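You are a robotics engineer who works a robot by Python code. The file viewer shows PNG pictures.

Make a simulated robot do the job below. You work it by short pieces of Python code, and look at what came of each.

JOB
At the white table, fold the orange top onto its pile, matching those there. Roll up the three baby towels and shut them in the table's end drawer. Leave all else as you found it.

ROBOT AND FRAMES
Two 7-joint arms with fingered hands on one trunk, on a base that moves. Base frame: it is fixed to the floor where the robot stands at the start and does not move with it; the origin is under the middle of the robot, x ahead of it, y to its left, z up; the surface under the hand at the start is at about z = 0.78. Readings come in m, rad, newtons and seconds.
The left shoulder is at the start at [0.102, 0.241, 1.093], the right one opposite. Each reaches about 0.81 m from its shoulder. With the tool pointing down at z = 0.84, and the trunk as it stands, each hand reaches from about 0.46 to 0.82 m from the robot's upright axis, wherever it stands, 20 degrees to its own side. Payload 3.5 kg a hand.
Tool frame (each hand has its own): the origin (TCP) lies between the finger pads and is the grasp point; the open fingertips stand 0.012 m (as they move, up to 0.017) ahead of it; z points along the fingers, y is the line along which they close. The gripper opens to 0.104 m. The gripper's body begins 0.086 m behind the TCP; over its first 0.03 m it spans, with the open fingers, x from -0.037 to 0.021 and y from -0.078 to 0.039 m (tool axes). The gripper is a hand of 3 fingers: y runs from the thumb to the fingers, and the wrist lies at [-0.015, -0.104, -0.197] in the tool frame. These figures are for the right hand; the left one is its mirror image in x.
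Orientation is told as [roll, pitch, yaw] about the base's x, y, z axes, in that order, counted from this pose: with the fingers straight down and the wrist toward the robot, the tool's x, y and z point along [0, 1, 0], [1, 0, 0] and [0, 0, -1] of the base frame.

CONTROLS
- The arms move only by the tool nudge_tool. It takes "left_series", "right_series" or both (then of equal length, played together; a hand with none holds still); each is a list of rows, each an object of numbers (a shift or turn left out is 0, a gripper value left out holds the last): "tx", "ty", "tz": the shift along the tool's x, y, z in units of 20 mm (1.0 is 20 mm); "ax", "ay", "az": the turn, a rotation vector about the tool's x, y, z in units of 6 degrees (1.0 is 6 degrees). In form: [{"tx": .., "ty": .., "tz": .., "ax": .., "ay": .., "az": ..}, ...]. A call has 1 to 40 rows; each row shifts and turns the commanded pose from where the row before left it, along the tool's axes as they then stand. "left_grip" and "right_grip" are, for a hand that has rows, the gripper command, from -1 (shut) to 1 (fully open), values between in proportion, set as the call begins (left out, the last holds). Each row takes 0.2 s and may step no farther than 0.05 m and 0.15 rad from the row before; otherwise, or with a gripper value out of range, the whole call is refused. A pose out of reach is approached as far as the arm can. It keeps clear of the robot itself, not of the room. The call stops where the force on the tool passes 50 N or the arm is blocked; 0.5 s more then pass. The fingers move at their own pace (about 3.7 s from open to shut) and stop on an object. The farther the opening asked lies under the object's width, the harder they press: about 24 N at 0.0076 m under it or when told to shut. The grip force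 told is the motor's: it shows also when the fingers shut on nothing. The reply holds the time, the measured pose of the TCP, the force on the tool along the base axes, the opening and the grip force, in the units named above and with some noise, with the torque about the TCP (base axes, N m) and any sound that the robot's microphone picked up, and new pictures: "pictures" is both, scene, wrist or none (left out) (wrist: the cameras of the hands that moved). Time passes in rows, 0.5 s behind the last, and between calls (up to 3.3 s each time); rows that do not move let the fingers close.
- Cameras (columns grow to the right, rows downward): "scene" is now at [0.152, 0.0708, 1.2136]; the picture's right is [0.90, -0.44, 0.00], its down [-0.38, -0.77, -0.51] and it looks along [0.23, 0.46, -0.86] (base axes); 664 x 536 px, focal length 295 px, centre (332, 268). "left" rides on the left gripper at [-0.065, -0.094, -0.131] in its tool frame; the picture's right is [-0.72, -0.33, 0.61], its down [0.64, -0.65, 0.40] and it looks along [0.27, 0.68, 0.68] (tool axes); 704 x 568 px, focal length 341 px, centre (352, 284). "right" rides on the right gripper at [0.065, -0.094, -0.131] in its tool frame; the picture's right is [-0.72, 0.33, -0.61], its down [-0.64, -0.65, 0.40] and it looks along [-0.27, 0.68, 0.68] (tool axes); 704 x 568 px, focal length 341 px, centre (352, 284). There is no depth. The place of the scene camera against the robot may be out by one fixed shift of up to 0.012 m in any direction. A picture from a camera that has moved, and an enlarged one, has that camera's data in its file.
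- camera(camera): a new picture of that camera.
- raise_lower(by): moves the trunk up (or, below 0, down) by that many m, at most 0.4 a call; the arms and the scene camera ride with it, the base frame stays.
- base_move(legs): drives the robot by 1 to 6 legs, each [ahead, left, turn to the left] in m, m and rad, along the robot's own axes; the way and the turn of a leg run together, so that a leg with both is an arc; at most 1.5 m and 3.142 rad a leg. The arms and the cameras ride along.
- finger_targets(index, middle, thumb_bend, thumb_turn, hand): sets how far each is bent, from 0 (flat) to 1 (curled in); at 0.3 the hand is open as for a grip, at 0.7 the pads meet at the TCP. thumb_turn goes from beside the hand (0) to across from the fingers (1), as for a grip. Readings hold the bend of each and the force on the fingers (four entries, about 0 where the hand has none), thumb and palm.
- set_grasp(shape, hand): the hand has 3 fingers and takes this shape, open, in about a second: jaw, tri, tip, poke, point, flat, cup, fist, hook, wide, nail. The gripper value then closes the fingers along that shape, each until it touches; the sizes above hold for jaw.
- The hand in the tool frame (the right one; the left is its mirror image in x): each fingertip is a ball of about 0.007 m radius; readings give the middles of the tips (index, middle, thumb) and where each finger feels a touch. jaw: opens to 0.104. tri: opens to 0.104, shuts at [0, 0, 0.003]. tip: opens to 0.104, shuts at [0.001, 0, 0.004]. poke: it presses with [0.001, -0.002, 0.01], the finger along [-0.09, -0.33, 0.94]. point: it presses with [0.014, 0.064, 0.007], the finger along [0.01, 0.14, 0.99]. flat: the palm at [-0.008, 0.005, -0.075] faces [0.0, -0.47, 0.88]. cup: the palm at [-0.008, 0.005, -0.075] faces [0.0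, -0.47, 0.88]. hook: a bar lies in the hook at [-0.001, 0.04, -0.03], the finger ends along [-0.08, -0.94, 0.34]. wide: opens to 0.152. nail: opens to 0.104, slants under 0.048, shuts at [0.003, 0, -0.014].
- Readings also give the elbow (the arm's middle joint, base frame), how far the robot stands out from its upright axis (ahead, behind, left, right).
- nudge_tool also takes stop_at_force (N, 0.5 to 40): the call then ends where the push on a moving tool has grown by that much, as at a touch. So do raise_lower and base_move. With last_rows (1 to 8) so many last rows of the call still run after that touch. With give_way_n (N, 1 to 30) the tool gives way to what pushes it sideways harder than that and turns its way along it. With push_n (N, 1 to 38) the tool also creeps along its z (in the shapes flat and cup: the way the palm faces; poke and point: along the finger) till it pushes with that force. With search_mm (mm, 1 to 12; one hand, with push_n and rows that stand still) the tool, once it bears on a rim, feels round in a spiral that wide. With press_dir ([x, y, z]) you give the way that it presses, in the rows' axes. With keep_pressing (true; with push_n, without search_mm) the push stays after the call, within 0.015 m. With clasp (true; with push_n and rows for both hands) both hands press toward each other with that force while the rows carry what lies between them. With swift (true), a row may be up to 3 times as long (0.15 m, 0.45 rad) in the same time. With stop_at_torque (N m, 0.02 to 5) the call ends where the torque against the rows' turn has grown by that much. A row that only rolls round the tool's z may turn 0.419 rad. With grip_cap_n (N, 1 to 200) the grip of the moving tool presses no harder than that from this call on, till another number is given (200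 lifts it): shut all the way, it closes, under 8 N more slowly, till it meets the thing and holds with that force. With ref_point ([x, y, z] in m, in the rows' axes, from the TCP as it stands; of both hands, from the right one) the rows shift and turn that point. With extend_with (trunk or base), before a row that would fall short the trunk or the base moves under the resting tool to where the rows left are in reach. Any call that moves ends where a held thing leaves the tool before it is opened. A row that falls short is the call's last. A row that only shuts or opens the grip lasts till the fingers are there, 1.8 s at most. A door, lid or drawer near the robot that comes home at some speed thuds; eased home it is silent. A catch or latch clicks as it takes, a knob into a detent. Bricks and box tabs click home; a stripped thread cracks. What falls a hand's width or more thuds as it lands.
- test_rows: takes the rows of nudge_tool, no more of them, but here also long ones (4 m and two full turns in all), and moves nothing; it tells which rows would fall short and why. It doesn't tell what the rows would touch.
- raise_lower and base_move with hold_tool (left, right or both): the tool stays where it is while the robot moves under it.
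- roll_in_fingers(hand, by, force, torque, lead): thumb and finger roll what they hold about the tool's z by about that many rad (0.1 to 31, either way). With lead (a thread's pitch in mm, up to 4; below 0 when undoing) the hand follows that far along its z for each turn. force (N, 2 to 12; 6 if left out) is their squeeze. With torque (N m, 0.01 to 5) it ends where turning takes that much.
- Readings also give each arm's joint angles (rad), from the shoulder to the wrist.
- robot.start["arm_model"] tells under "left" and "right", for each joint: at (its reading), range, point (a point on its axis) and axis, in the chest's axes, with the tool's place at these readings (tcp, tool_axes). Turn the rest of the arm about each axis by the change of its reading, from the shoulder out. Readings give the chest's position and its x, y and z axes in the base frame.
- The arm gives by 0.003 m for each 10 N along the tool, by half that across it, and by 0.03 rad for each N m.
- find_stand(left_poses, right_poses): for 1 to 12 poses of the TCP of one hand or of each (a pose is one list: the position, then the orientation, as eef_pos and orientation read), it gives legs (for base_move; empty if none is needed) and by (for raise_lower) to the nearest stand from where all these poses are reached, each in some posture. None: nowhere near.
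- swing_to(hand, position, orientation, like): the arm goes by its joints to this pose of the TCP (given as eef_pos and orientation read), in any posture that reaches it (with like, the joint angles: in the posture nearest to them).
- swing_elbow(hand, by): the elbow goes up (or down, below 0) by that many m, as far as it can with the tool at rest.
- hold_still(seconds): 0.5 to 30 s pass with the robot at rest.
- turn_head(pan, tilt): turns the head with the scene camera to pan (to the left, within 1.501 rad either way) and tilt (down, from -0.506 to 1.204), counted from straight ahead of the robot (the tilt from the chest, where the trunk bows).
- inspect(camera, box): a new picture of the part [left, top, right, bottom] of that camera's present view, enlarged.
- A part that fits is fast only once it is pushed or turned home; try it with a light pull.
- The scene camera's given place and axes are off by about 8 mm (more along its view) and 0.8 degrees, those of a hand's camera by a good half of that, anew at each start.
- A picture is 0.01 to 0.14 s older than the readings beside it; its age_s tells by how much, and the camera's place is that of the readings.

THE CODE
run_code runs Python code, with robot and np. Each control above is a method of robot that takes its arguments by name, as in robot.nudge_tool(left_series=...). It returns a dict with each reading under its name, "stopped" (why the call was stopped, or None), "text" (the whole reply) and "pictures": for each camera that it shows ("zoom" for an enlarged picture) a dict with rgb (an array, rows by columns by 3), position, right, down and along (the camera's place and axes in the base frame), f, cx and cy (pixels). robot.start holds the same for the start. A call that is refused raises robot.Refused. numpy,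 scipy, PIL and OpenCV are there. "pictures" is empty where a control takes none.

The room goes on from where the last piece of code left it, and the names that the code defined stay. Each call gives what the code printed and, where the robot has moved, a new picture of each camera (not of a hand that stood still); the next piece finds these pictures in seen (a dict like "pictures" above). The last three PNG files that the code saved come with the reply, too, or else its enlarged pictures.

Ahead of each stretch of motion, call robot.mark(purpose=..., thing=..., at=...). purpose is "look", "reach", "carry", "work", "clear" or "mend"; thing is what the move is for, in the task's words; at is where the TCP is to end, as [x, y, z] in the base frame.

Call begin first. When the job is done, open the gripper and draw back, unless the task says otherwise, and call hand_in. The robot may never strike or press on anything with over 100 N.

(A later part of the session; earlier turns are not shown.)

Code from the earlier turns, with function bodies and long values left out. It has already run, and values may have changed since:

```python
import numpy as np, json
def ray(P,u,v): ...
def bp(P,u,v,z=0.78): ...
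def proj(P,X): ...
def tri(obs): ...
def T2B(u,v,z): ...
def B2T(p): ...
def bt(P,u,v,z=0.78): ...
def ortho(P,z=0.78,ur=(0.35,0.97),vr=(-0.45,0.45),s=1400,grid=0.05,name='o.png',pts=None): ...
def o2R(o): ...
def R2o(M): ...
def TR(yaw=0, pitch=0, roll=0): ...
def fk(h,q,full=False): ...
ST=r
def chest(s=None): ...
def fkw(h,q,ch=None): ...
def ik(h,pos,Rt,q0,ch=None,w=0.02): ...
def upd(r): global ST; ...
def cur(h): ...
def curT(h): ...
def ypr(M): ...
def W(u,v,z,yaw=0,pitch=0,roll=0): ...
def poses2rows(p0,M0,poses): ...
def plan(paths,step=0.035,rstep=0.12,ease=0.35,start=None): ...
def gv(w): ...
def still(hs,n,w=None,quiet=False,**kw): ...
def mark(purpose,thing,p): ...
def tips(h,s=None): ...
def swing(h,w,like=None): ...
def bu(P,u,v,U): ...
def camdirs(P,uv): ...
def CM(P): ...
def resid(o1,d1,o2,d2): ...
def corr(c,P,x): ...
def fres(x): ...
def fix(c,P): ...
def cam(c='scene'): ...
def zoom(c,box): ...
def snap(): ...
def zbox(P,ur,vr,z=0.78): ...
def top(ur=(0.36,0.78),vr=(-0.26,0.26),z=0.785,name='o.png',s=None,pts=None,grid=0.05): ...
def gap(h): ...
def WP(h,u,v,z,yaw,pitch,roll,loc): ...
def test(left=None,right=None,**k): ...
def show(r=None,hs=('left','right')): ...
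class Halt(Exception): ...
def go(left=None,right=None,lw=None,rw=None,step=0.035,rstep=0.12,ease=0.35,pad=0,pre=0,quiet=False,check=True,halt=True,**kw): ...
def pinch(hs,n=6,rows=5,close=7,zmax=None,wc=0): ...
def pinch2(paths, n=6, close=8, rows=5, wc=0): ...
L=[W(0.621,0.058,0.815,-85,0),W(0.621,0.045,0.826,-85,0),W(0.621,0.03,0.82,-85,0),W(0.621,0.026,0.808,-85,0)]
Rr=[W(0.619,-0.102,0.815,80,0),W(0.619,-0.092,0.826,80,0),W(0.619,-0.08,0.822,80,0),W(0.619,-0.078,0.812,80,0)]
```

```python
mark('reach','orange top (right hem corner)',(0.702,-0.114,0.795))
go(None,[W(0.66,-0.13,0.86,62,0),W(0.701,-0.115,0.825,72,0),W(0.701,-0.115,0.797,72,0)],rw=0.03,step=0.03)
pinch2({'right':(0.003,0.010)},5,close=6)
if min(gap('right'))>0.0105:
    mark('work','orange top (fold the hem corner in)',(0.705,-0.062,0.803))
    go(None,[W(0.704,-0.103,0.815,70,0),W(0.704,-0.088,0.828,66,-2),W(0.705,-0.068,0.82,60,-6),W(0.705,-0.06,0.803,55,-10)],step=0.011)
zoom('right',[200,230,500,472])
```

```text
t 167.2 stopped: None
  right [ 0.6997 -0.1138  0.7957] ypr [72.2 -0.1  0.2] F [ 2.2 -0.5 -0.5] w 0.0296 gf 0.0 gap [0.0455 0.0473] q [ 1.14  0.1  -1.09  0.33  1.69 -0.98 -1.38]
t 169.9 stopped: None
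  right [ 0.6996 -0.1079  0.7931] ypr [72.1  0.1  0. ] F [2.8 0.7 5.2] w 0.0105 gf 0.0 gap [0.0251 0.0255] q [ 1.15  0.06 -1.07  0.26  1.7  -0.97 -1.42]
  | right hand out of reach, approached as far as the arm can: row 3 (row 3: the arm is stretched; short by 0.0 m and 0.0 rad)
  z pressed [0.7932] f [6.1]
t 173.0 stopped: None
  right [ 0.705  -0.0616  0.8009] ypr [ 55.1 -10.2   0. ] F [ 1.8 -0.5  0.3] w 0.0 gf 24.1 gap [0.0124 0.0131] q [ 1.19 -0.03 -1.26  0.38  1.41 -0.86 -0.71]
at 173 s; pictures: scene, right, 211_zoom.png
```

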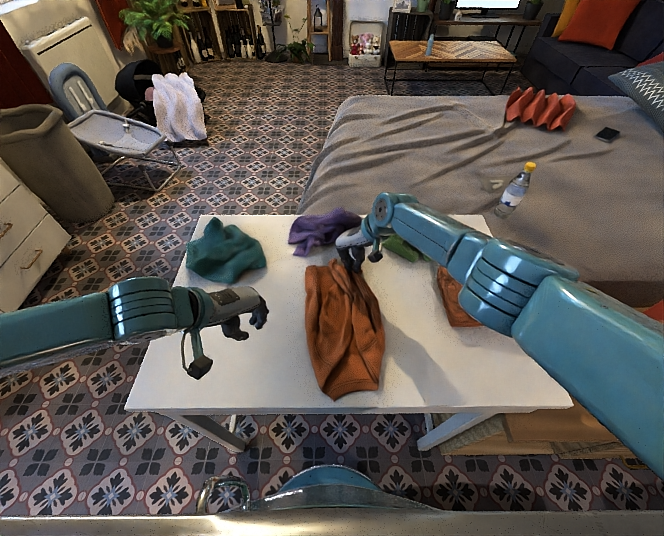

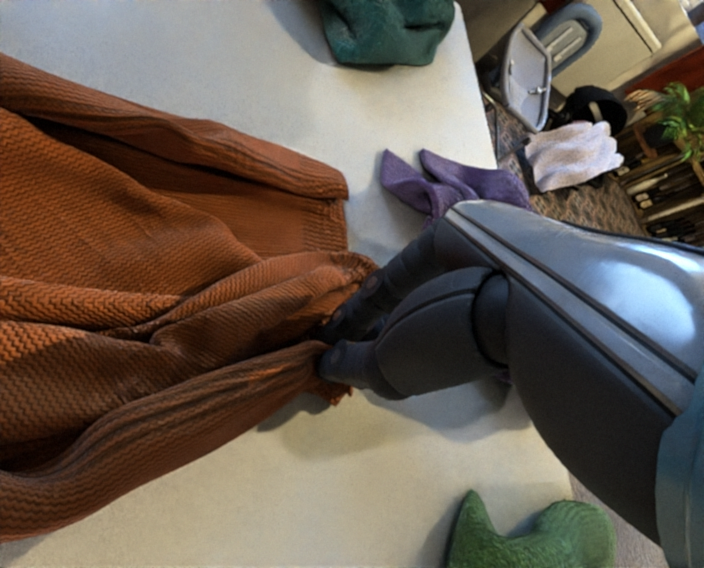

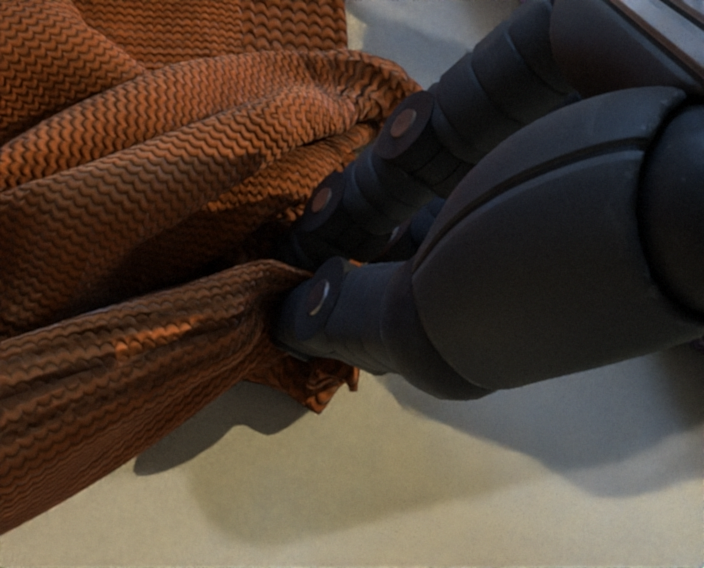

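```python
def pinch2(paths,n=6,close=8,rows=5,wc=0):
    hs=list(paths);f0={h:ST[h+'_contact_force'][2] for h in hs};off=max(0,max(f0.values()))
    still(hs,rows,push_n=float(n+off),quiet=True)
    for k in range(3):
        if all(ST[h+'_contact_force'][2]-f0[h]>0.6*n for h in hs): break
        still(hs,3,push_n=float(n+off),quiet=True)
    z=[curT(h)[2] for h in hs];f=[ST[h+'_contact_force'][2]-f0[h] for h in hs];a={}
    for h in hs:
        p,M=cur(h);d=T2B(*paths[h],0)
        a[h+'_series']=poses2rows(p,M,[(p+d*(k+1)/close,M) for k in range(close)])+[{'tx':0.0}]*2;a[h+'_grip']=gv(wc)
    r=upd(robot.nudge_tool(**a,push_n=float(n+off)));show(r,tuple(hs))
    print('  z pressed',np.round(z,4),'f',np.round(f,1))
    if 'out of reach' in r['text'] or r['stopped']: raise Halt('pinch cut short')
mark('clear','orange top (hem corner)',(0.70,-0.065,0.84))
still(['right'],4,w=0.016,quiet=True)
La=[W(0.49,0.14,0.875,-36,0),W(0.45,0.07,0.86,-28,0),W(0.43,0.014,0.83,-24,0,-4),W(0.43,0.013,0.799,-24,0,-4)]
Ra=[W(0.70,-0.065,0.84,52,-8),W(0.52,-0.13,0.87,34,0),W(0.434,-0.085,0.83,24,0,4),W(0.434,-0.084,0.799,24,0,4)]
mark('reach','orange top (shoulder corners)',(0.43,0.013,0.799))
go(La[:2],Ra[:2],lw=0.036,rw=0.03)
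test(La[2:],Ra[2:])
ZS=top(ur=(0.37,0.77),vr=(-0.21,0.21))
```

```text
t 177.3 stopped: None
  left [0.4506 0.0699 0.8594] ypr [-27.6   0.1   0.1] F [-1.2 -0.1  0.7] w 0.0377 gf 0.0 gap [0.0523 0.052 ] q [ 0.71  0.68 -1.35  2.27  0.21 -1.33  1.  ]
  right [ 0.5204 -0.1298  0.8709] ypr [33.9 -0.   0.2] F [ 1.5 -0.3 -0.1] w 0.0316 gf 0.2 gap [0.0452 0.0477] q [ 0.94  0.86 -1.37  2.11  0.55 -0.99  0.78]
5 rows: every row is in reach
at 177 s; pictures: scene, right, left, o.png
```

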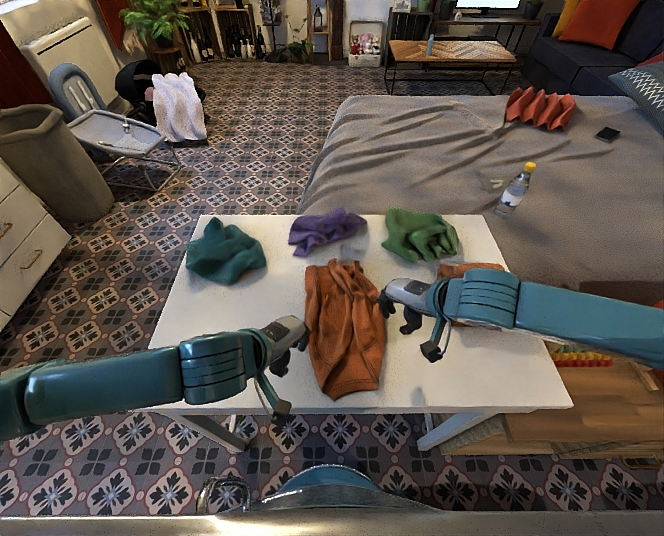

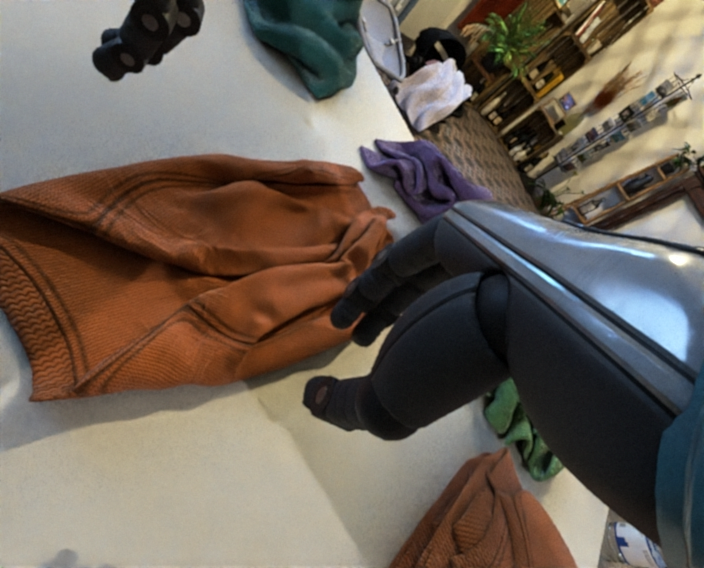

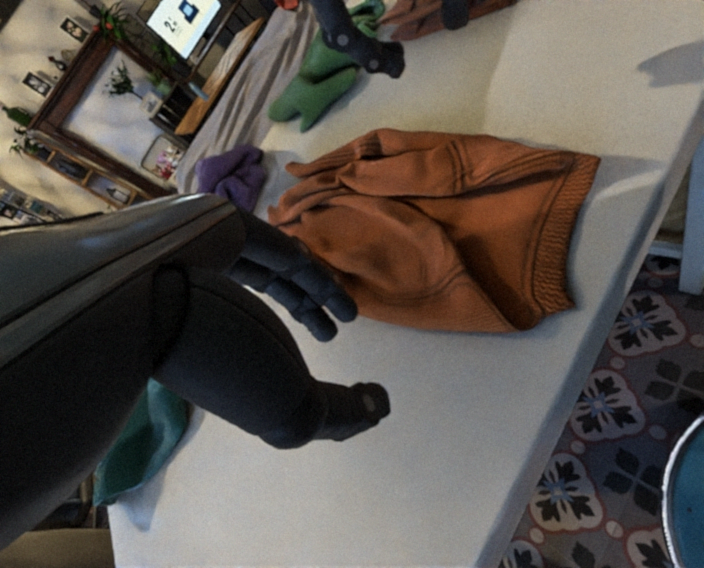

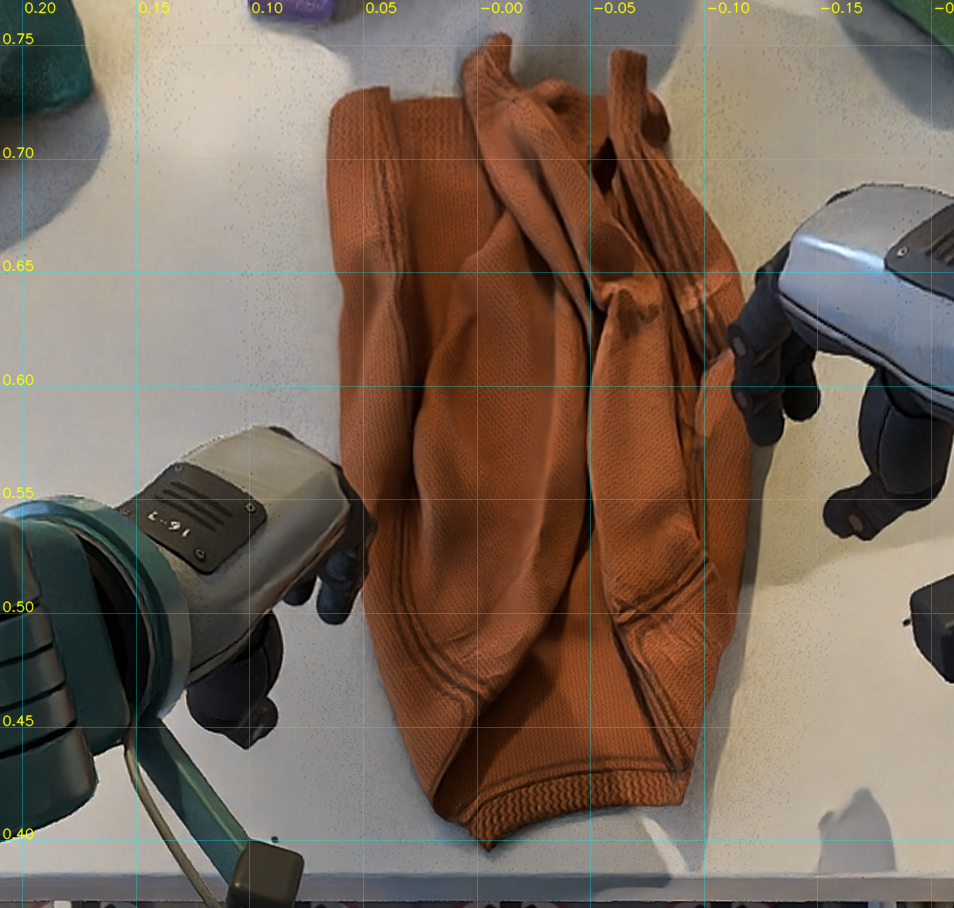

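```python
La=[W(0.43,0.014,0.83,-24,0,-4),W(0.43,0.013,0.797,-24,0,-4)]
Ra=[W(0.44,-0.086,0.835,24,0,4),W(0.437,-0.083,0.797,24,0,4)]
go(La,Ra,lw=0.038,rw=0.038,step=0.025)
pinch2({'left':(0.004,0),'right':(0.004,0)},6,close=7)
```

```text
t 179.2 stopped: None
  left [0.4294 0.0133 0.7972] ypr [-24.1  -0.3  -3.9] F [-1.1 -0.5  1. ] w 0.0391 gf 0.1 gap [0.0535 0.0539] q [ 0.6   0.49 -1.42  2.05  0.03 -1.25  1.13]
  right [ 0.4364 -0.0835  0.7966] ypr [24.3 -0.2  3.9] F [ 0.4 -0.6  0.9] w 0.0394 gf 0.0 gap [0.0529 0.0531] q [ 0.64  0.72 -1.44  2.13  0.08 -1.11  1.14]
t 184.6 stopped: None
  left [0.432  0.0113 0.7941] ypr [-24.1  -0.1  -4. ] F [-2.6 -1.1  7. ] w 0.0 gf 24.4 gap [0.0136 0.0165] q [ 0.59  0.48 -1.42  2.03  0.03 -1.24  1.12]
  right [ 0.4396 -0.0816  0.7929] ypr [24.4  0.1  4. ] F [-1.7  0.4  6.7] w 0.0014 gf 24.2 gap [0.0099 0.0153] q [ 0.63  0.72 -1.44  2.11  0.08 -1.09  1.14]
  z pressed [0.7947 0.7951] f [6.6 6.3]
at 185 s; pictures: scene, right, left
```

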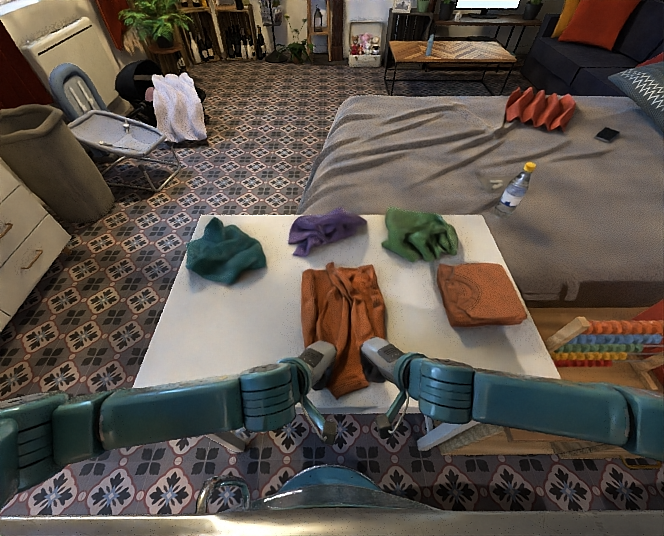

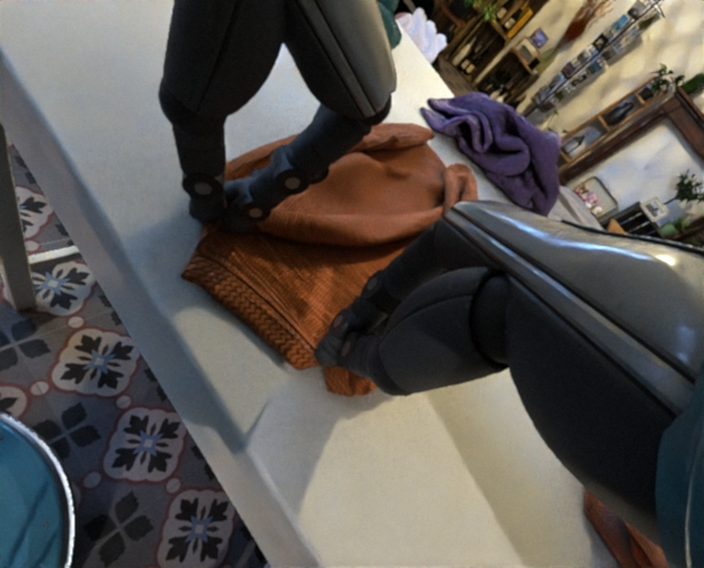

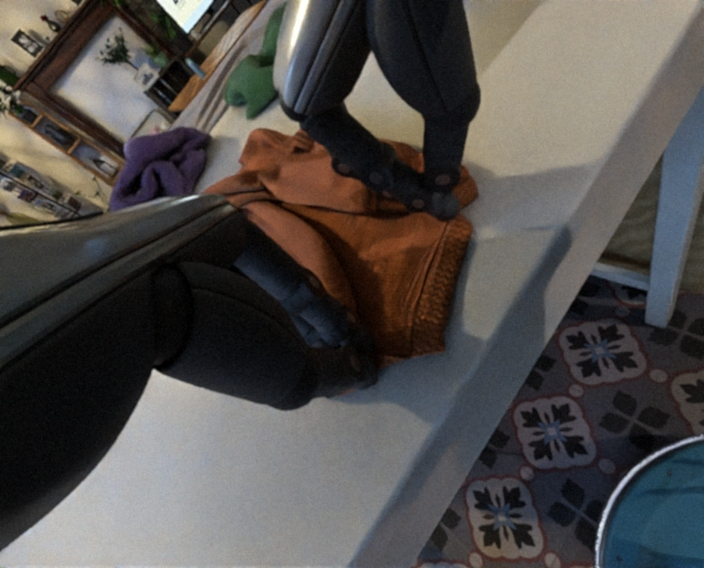

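```python
mark('work','orange top (fold in half)',(0.67,0.02,0.815))
go([W(0.435,0.012,0.812,-24,0,-4),W(0.445,0.014,0.838,-24,0,-4)],[W(0.442,-0.082,0.812,24,0,4),W(0.451,-0.082,0.838,24,0,4)],step=0.013,pad=2)
```

```text
t 186.2 stopped: None
  left [0.4457 0.0151 0.835 ] ypr [-24.1  -0.3  -3.9] F [-1.1 -0.4 -0.1] w 0.0 gf 24.1 gap [0.0136 0.0165] q [ 0.65  0.5  -1.36  2.12  0.13 -1.34  1.08]
  right [ 0.4516 -0.0829  0.835 ] ypr [23.9 -0.   4. ] F [ 0.2 -0.4 -0.6] w 0.001 gf 24.0 gap [0.0112 0.0154] q [ 0.7   0.73 -1.39  2.21  0.19 -1.19  1.1 ]
at 186 s; pictures: scene, right, left
```

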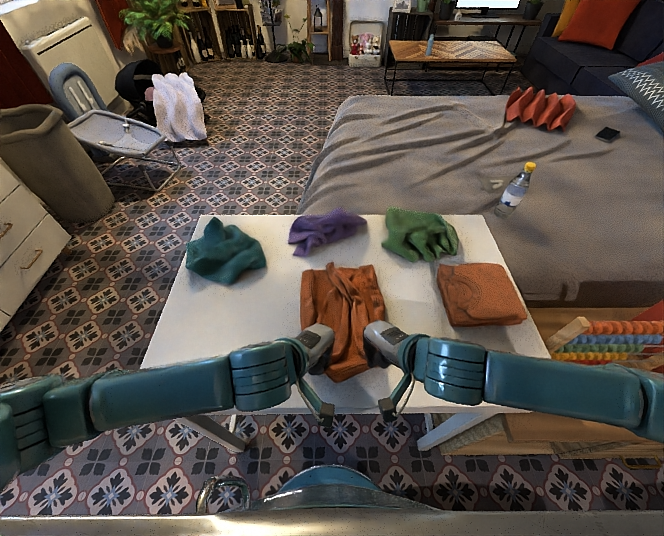

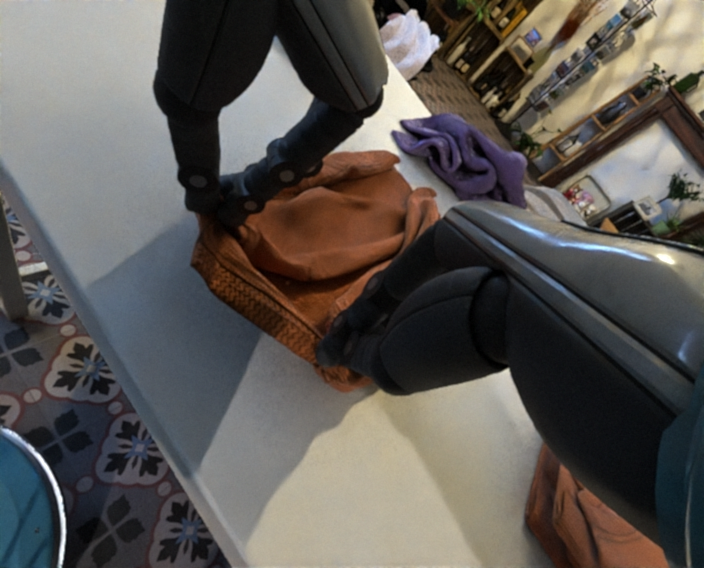

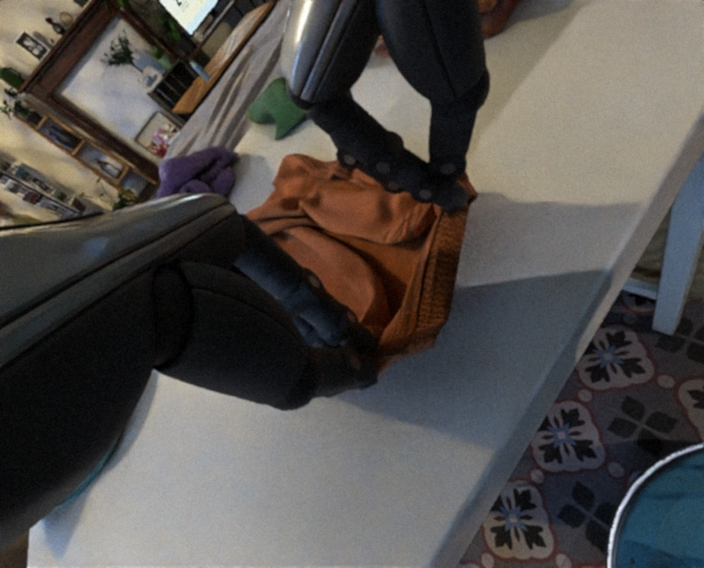

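```python
pp=[(0.48,0.875,-10,0.004),(0.545,0.898,-20,0.008),(0.61,0.88,-22,0.012),(0.655,0.845,-20,0.014),(0.672,0.822,-18,0.015)]
L=[W(u,0.015+dv,z,-24,p,-4+p*0.35) for u,z,p,dv in pp];Rr=[W(u+0.004,-0.083+dv,z,24,p,4-p*0.35) for u,z,p,dv in pp]
go(L,Rr,step=0.018)
ZS=top(ur=(0.45,0.80),vr=(-0.2,0.17),z=0.80)
```

```text
t 190.2 stopped: None
  left [0.6728 0.0304 0.8226] ypr [-23.7 -18.  -10.3] F [-0.9 -0.5  0.7] w 0.0 gf 24.1 gap [0.0136 0.0165] q [ 1.08  0.07 -1.07  0.79  0.94 -1.08  0.26]
  right [ 0.6763 -0.0685  0.8209] ypr [ 23.6 -18.5  10.2] F [0.  0.3 0.4] w 0.0007 gf 24.4 gap [0.0127 0.0132] q [ 1.12  0.16 -1.18  0.82  1.08 -1.05  0.24]
at 190 s; pictures: scene, right, left, o.png
```

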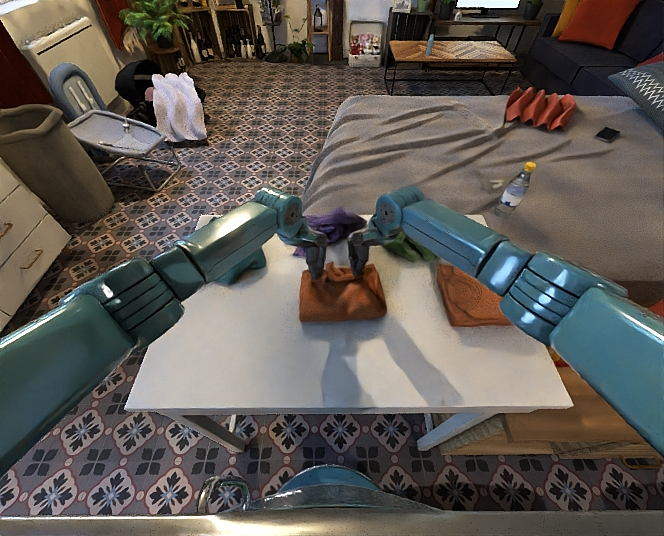

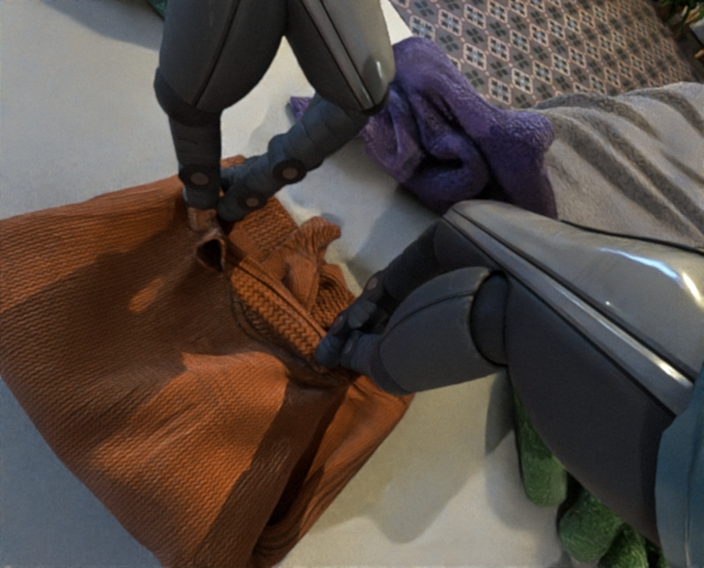

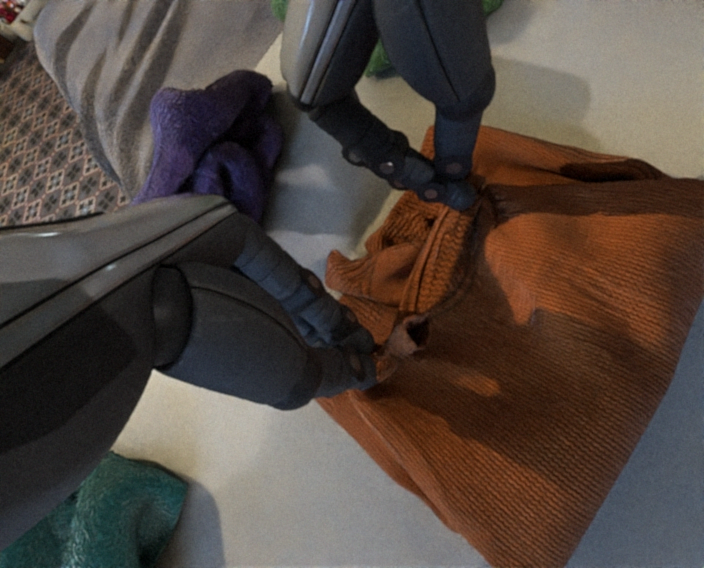

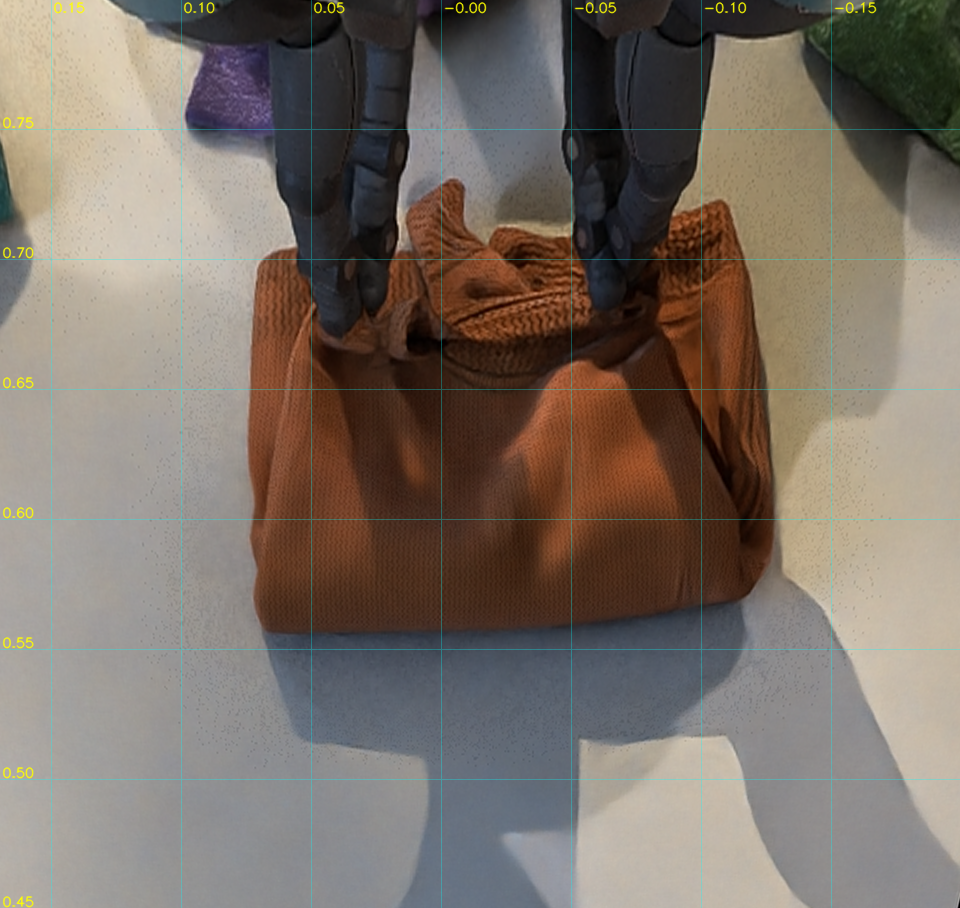

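```python
pp=[(0.65,0.85,-18,0.014),(0.60,0.885,-18,0.012),(0.54,0.895,-12,0.008),(0.48,0.868,-5,0.004),(0.445,0.825,0,0.002),(0.435,0.80,0,0.002)]
L=[W(u,0.015+dv,z,-24,p,-4+p*0.35) for u,z,p,dv in pp];Rr=[W(u+0.004,-0.083+dv,z,24,p,4-p*0.35) for u,z,p,dv in pp]
mark('mend','orange top (open the half fold again)',(0.435,0.017,0.80))
go(L,Rr,step=0.022)
still(['left','right'],4,w=0.022,quiet=True)
go([W(0.437,0.025,0.835,-26,0,-4),W(0.48,0.14,0.87,-45,0)],[W(0.441,-0.09,0.835,26,0,4),W(0.48,-0.19,0.87,45,0)],lw=0.03,rw=0.03,step=0.03)
ZS=top(ur=(0.37,0.77),vr=(-0.21,0.21),z=0.79)
```

```text
t 193.9 stopped: None
  left [0.4343 0.0175 0.7991] ypr [-24.4   0.1  -4.3] F [-0.5  0.   1.3] w 0.0 gf 24.2 gap [0.0136 0.0165] q [ 0.58  0.51 -1.39  2.06  0.04 -1.23  1.1 ]
  right [ 0.4384 -0.082   0.7993] ypr [24.2  0.2  4.1] F [0.9 0.  0.2] w 0.001 gf 24.4 gap [0.0127 0.0132] q [ 0.62  0.72 -1.41  2.14  0.08 -1.11  1.13]
t 197.4 stopped: None
  left [0.4793 0.1398 0.8714] ypr [-44.6   0.2   0.1] F [-2.2 -0.5  0.9] w 0.0306 gf 0.0 gap [0.0465 0.0474] q [ 0.86  0.98 -1.34  2.22  0.61 -0.9   0.57]
  right [ 0.4796 -0.1899  0.8702] ypr [44.7 -0.   0. ] F [ 1.3 -0.4 -0.7] w 0.0303 gf 0.2 gap [0.0445 0.0454] q [ 0.95  1.13 -1.44  2.2   0.71 -0.74  0.49]
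at 197 s; pictures: scene, right, left, o.png
```

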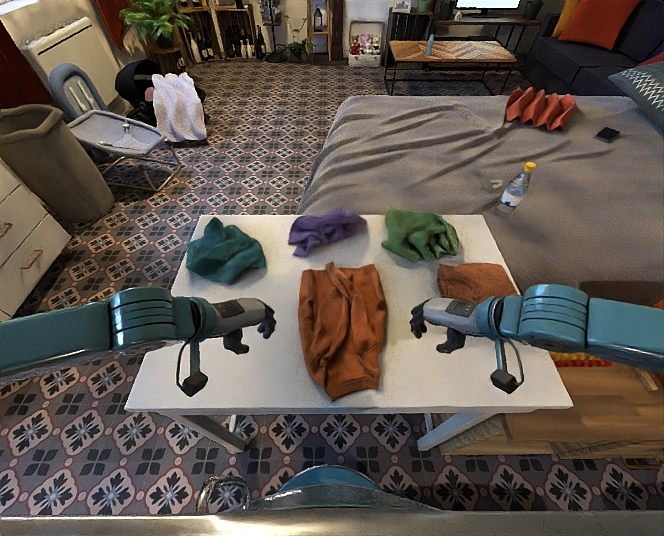

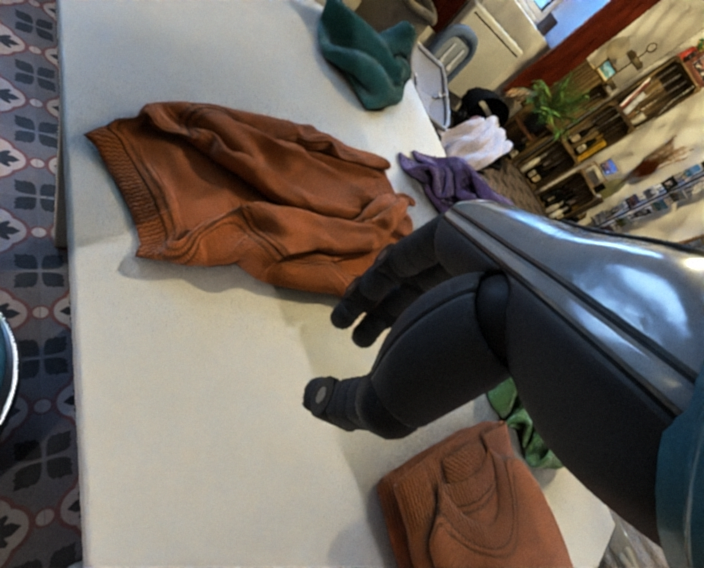

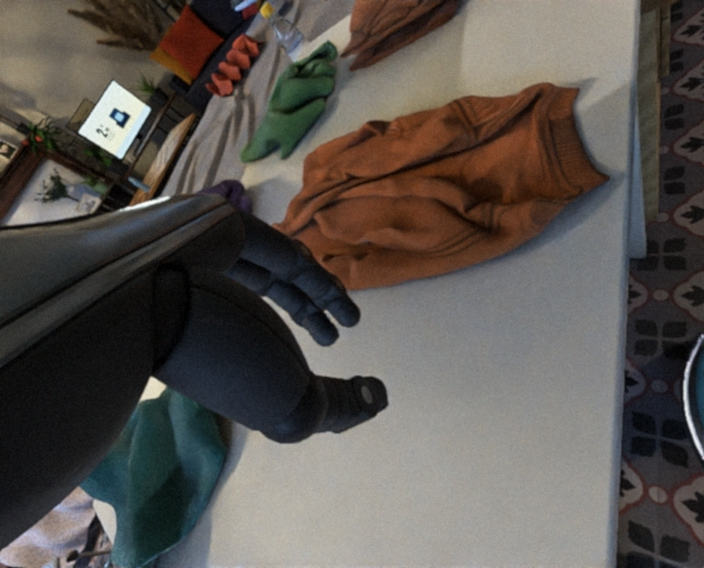

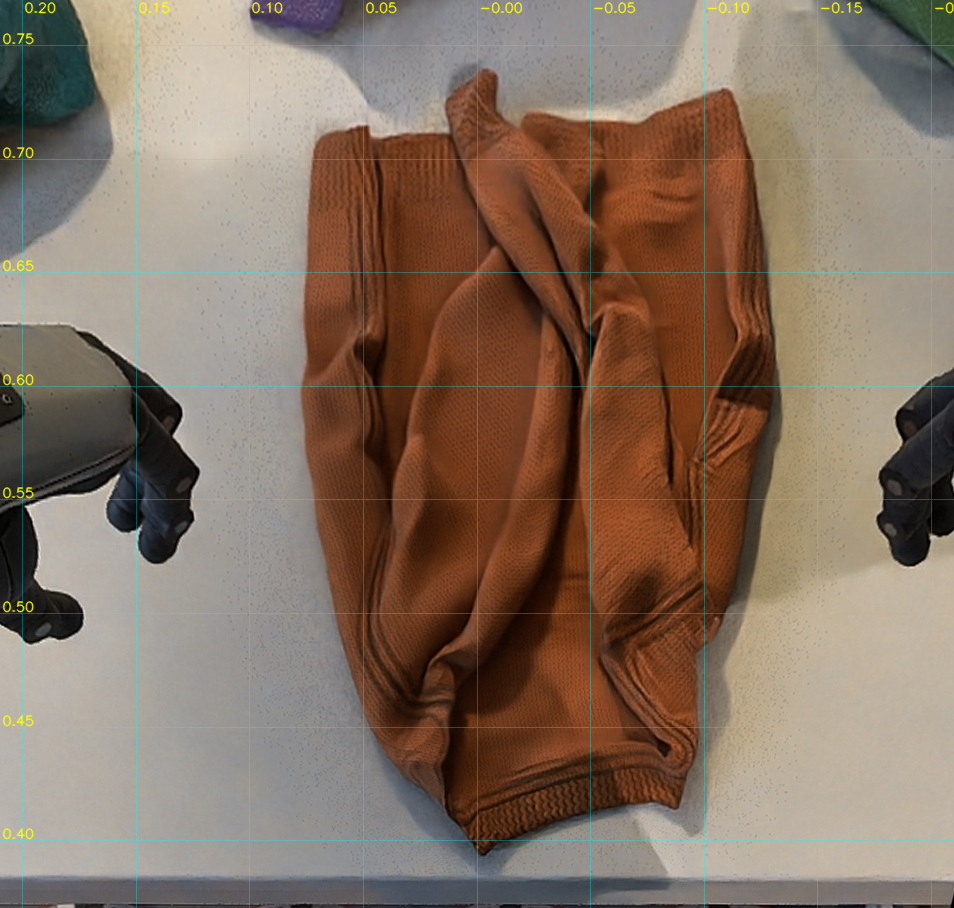

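```python
ZR=zoom('right',[220,80,430,249]);ZL=zoom('left',[280,90,500,267]);ZS=zoom('scene',[285,255,400,348])
```

```text
at 197 s; pictures: 241_zoom.png, 242_zoom.png, 243_zoom.png
```

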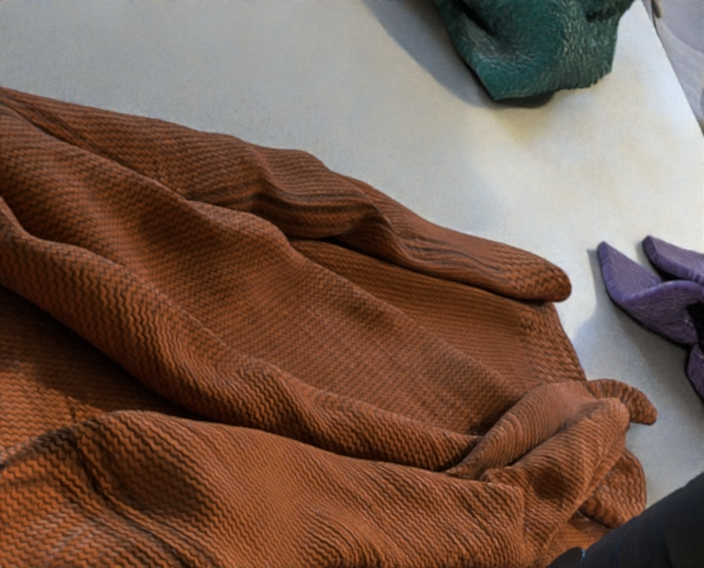

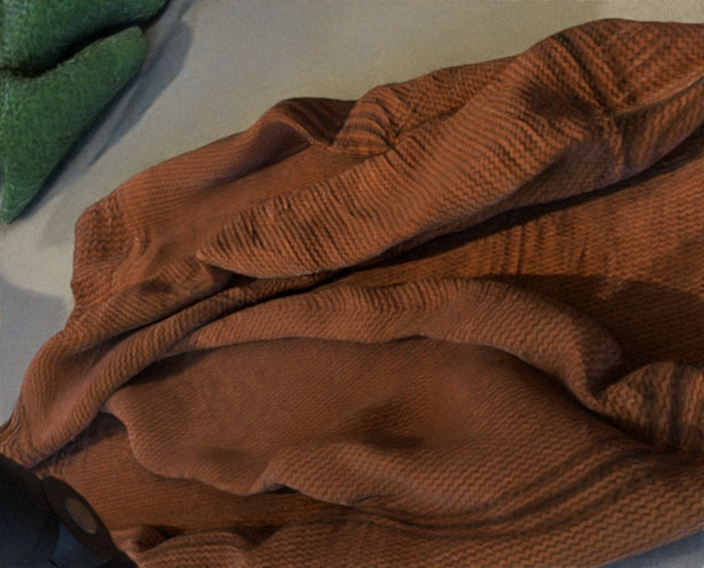

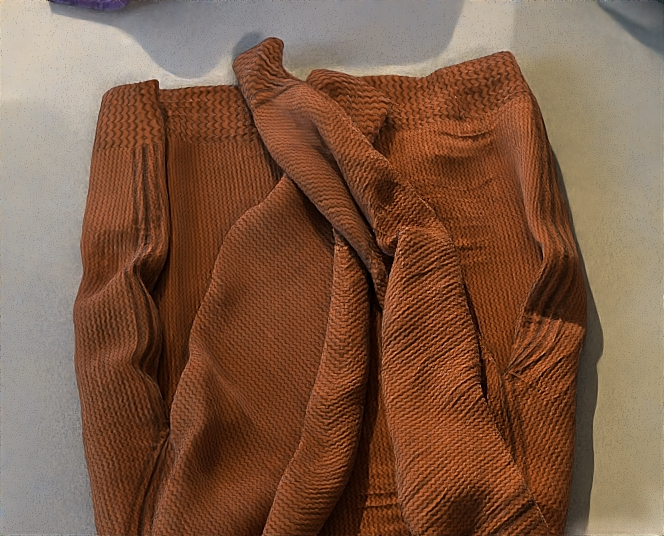

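```python
C0=[0,0,0.004]
def WC(h,u,v,z,yaw,pitch=0,roll=0): return WP(h,u,v,z,yaw,pitch,roll,C0)
L=[WC('left',0.56,0.08,0.86,-75,-10),WC('left',0.585,0.05,0.825,-88,-18),WC('left',0.585,0.05,0.796,-88,-18)]
Rr=[WC('right',0.57,-0.14,0.86,72,-10),WC('right',0.603,-0.112,0.825,82,-18),WC('right',0.603,-0.112,0.796,82,-18)]
mark('reach','orange top (side flaps at the armpits)',(0.585,0.05,0.80))
go(L,Rr,lw=0.03,rw=0.03,step=0.022)
print([B2T(t).round(4) for t in tips('left')],[B2T(t).round(4) for t in tips('right')])
ZR=zoom('right',[250,250,480,436]);ZL=zoom('left',[230,250,460,436])
```

```text
t 199.9 stopped: None
  left [0.585  0.0481 0.7993] ypr [-88.1 -18.1  -0. ] F [-3.3  1.   3.3] w 0.0306 gf 0.0 gap [0.0448 0.0474] q [ 1.17  0.26 -1.53  1.16  1.37 -1.03 -0.67]
  right [ 0.6032 -0.1101  0.8   ] ypr [ 81.9 -17.9  -0.2] F [ 3.1 -0.3  0.5] w 0.0303 gf 0.0 gap [0.0434 0.0441] q [ 1.22  0.39 -1.59  1.18  1.46 -0.97 -0.68]
[array([0.5795, 0.0292, 0.7898]), array([0.597 , 0.0285, 0.7889]), array([0.5843, 0.0717, 0.8035])] [array([ 0.6009, -0.0904,  0.7906]), array([ 0.6166, -0.0931,  0.7897]), array([ 0.6007, -0.1318,  0.8036])]
at 200 s; pictures: scene, right, left, 246_zoom.png, 247_zoom.png
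```

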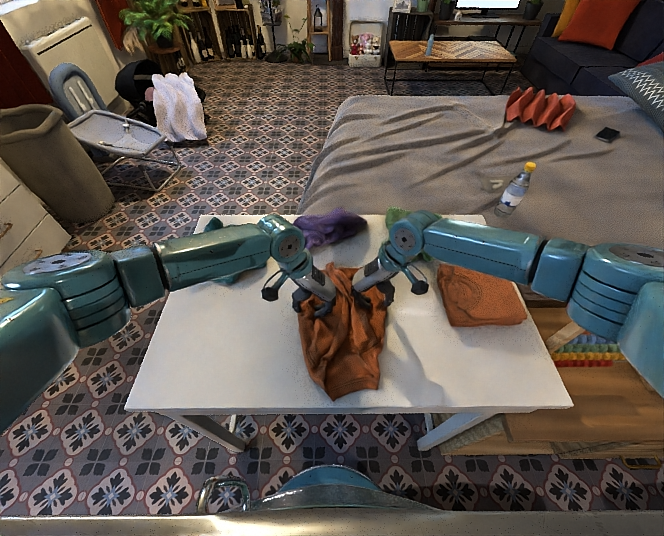

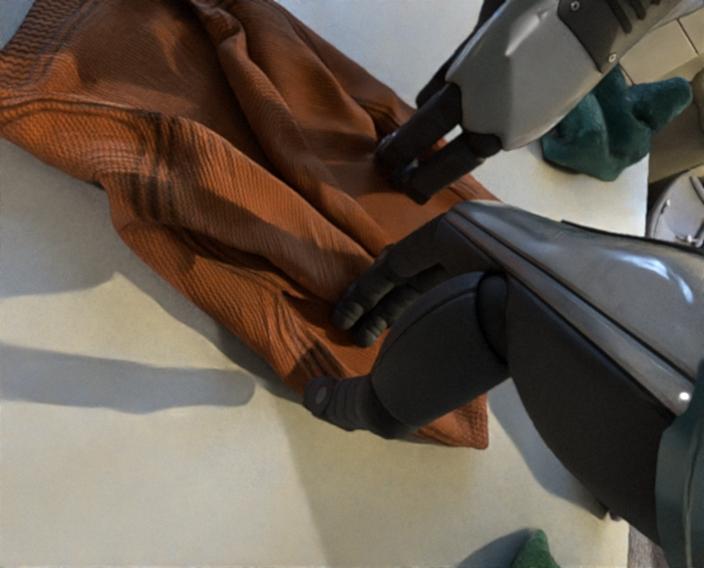

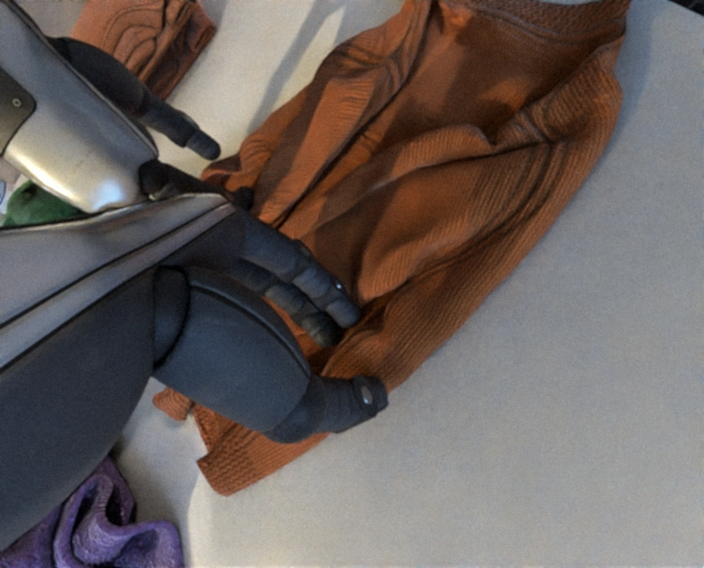

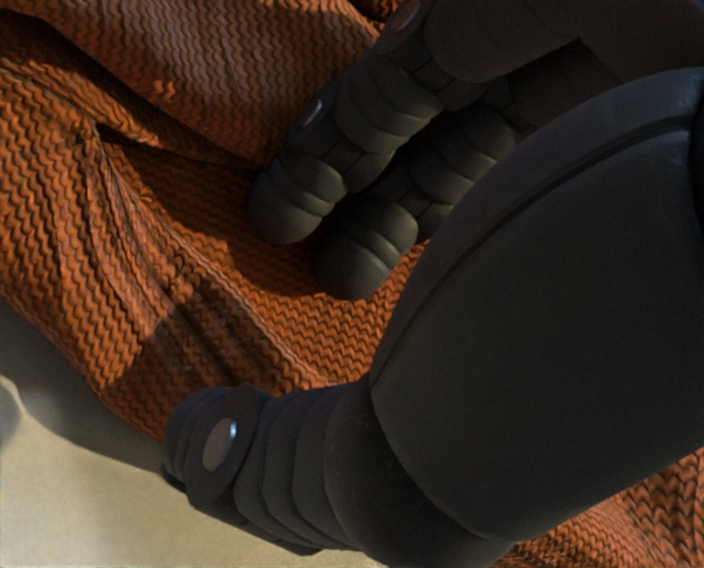

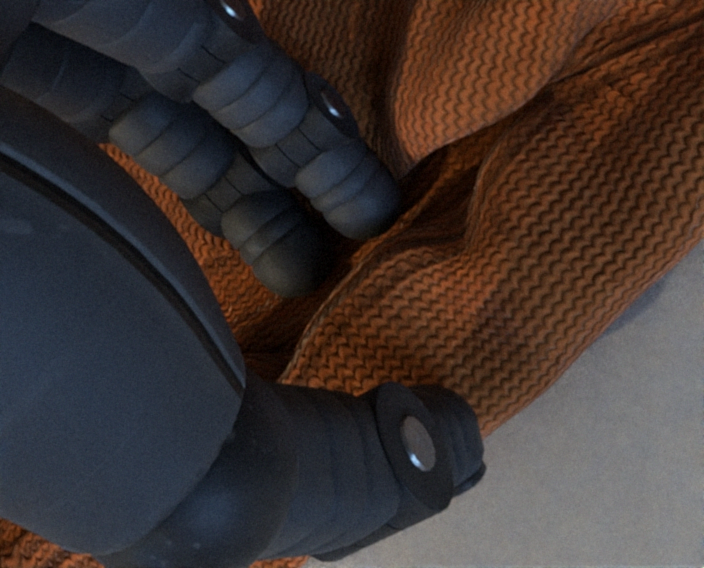

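```python
go([WC('left',0.585,0.052,0.7925,-88,-18)],[WC('right',0.603,-0.114,0.7925,82,-18)],lw=0,rw=0,step=0.0009,pad=4,pre=1)
ZR=zoom('right',[230,250,460,436]);ZL=zoom('left',[250,250,480,436])
```

```text
t 204.4 stopped: None
  left [0.585  0.0512 0.7962] ypr [-88.1 -18.1  -0. ] F [-3.7 -0.3  2.3] w 0.0 gf 24.1 gap [0.0121 0.012 ] q [ 1.16  0.26 -1.53  1.16  1.36 -1.03 -0.68]
  right [ 0.6032 -0.1133  0.7961] ypr [ 82.4 -18.    0.3] F [2.9 0.  0.4] w 0.0 gf 23.7 gap [0.0084 0.0116] q [ 1.21  0.38 -1.59  1.16  1.47 -0.97 -0.71]
at 204 s; pictures: scene, right, left, 251_zoom.png, 252_zoom.png
```

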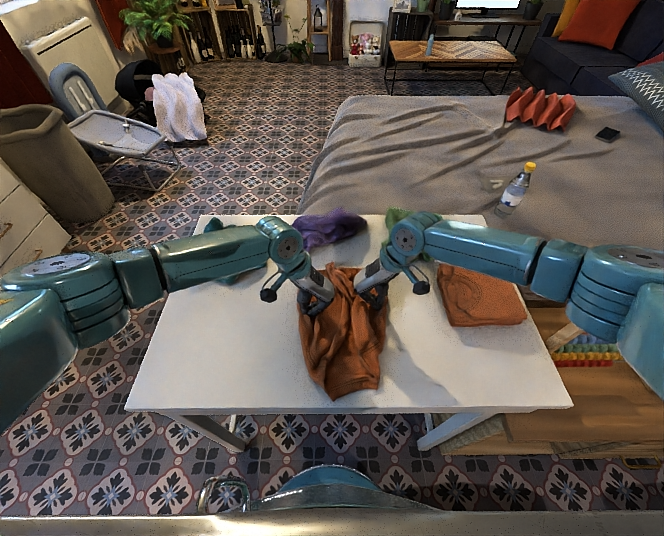

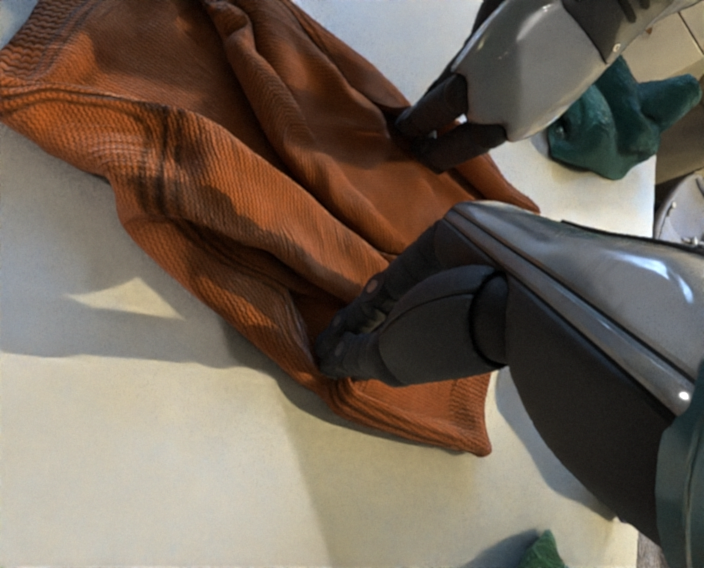

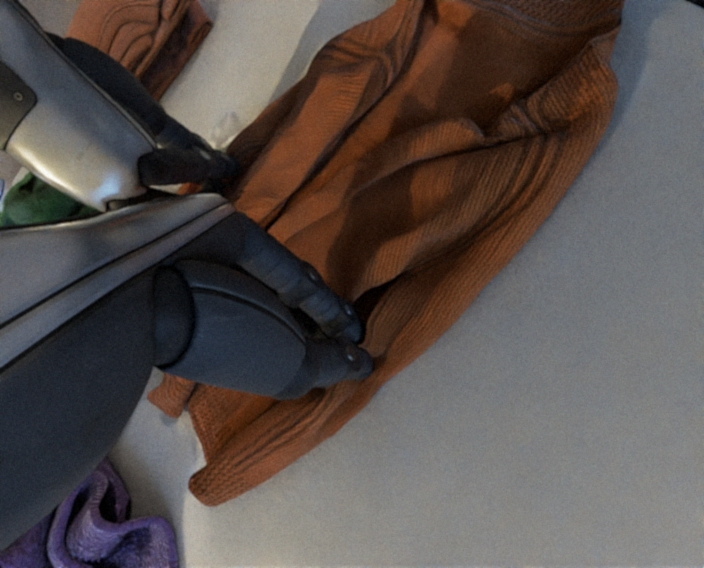

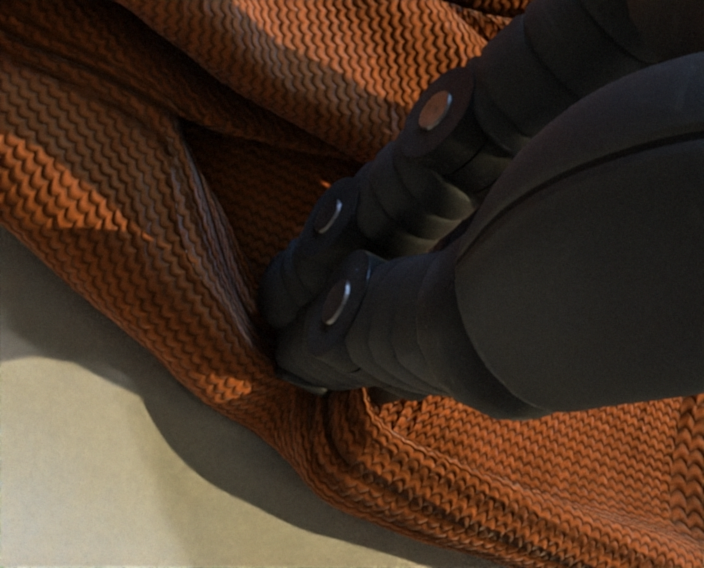

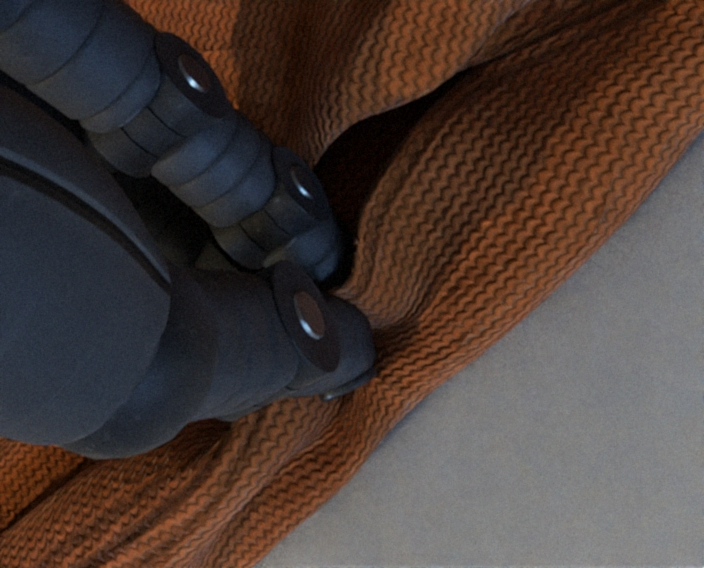

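```python
L=[WC('left',0.585,0.048,0.808,-88,-12),WC('left',0.585,0.028,0.82,-88,-5),WC('left',0.585,0.006,0.812,-88,0),WC('left',0.585,-0.003,0.80,-88,0)]
Rr=[WC('right',0.603,-0.116,0.815,82,-10),WC('right',0.603,-0.121,0.822,82,0),WC('right',0.606,-0.122,0.818,82,0),WC('right',0.606,-0.122,0.812,82,0)]
mark('work','orange top (draw the left flap across)',(0.585,-0.003,0.804))
go(L,Rr,rw=0.03,step=0.01)
ZS=top(ur=(0.37,0.77),vr=(-0.21,0.21),z=0.79)
```

```text
t 206.9 stopped: None
  left [ 0.5851 -0.0027  0.8038] ypr [-87.9  -0.2  -0.3] F [-4.1  0.7  1.8] w 0.0 gf 24.4 gap [0.0119 0.012 ] q [ 1.07  0.27 -1.4   1.14  1.54 -0.86 -0.88]
  right [ 0.6062 -0.1221  0.816 ] ypr [81.9 -0.3 -0.3] F [ 2.5 -0.5 -0.7] w 0.0296 gf 0.0 gap [0.0456 0.0471] q [ 1.11  0.57 -1.43  1.26  1.71 -0.84 -0.99]
at 207 s; pictures: scene, right, left, o.png
```

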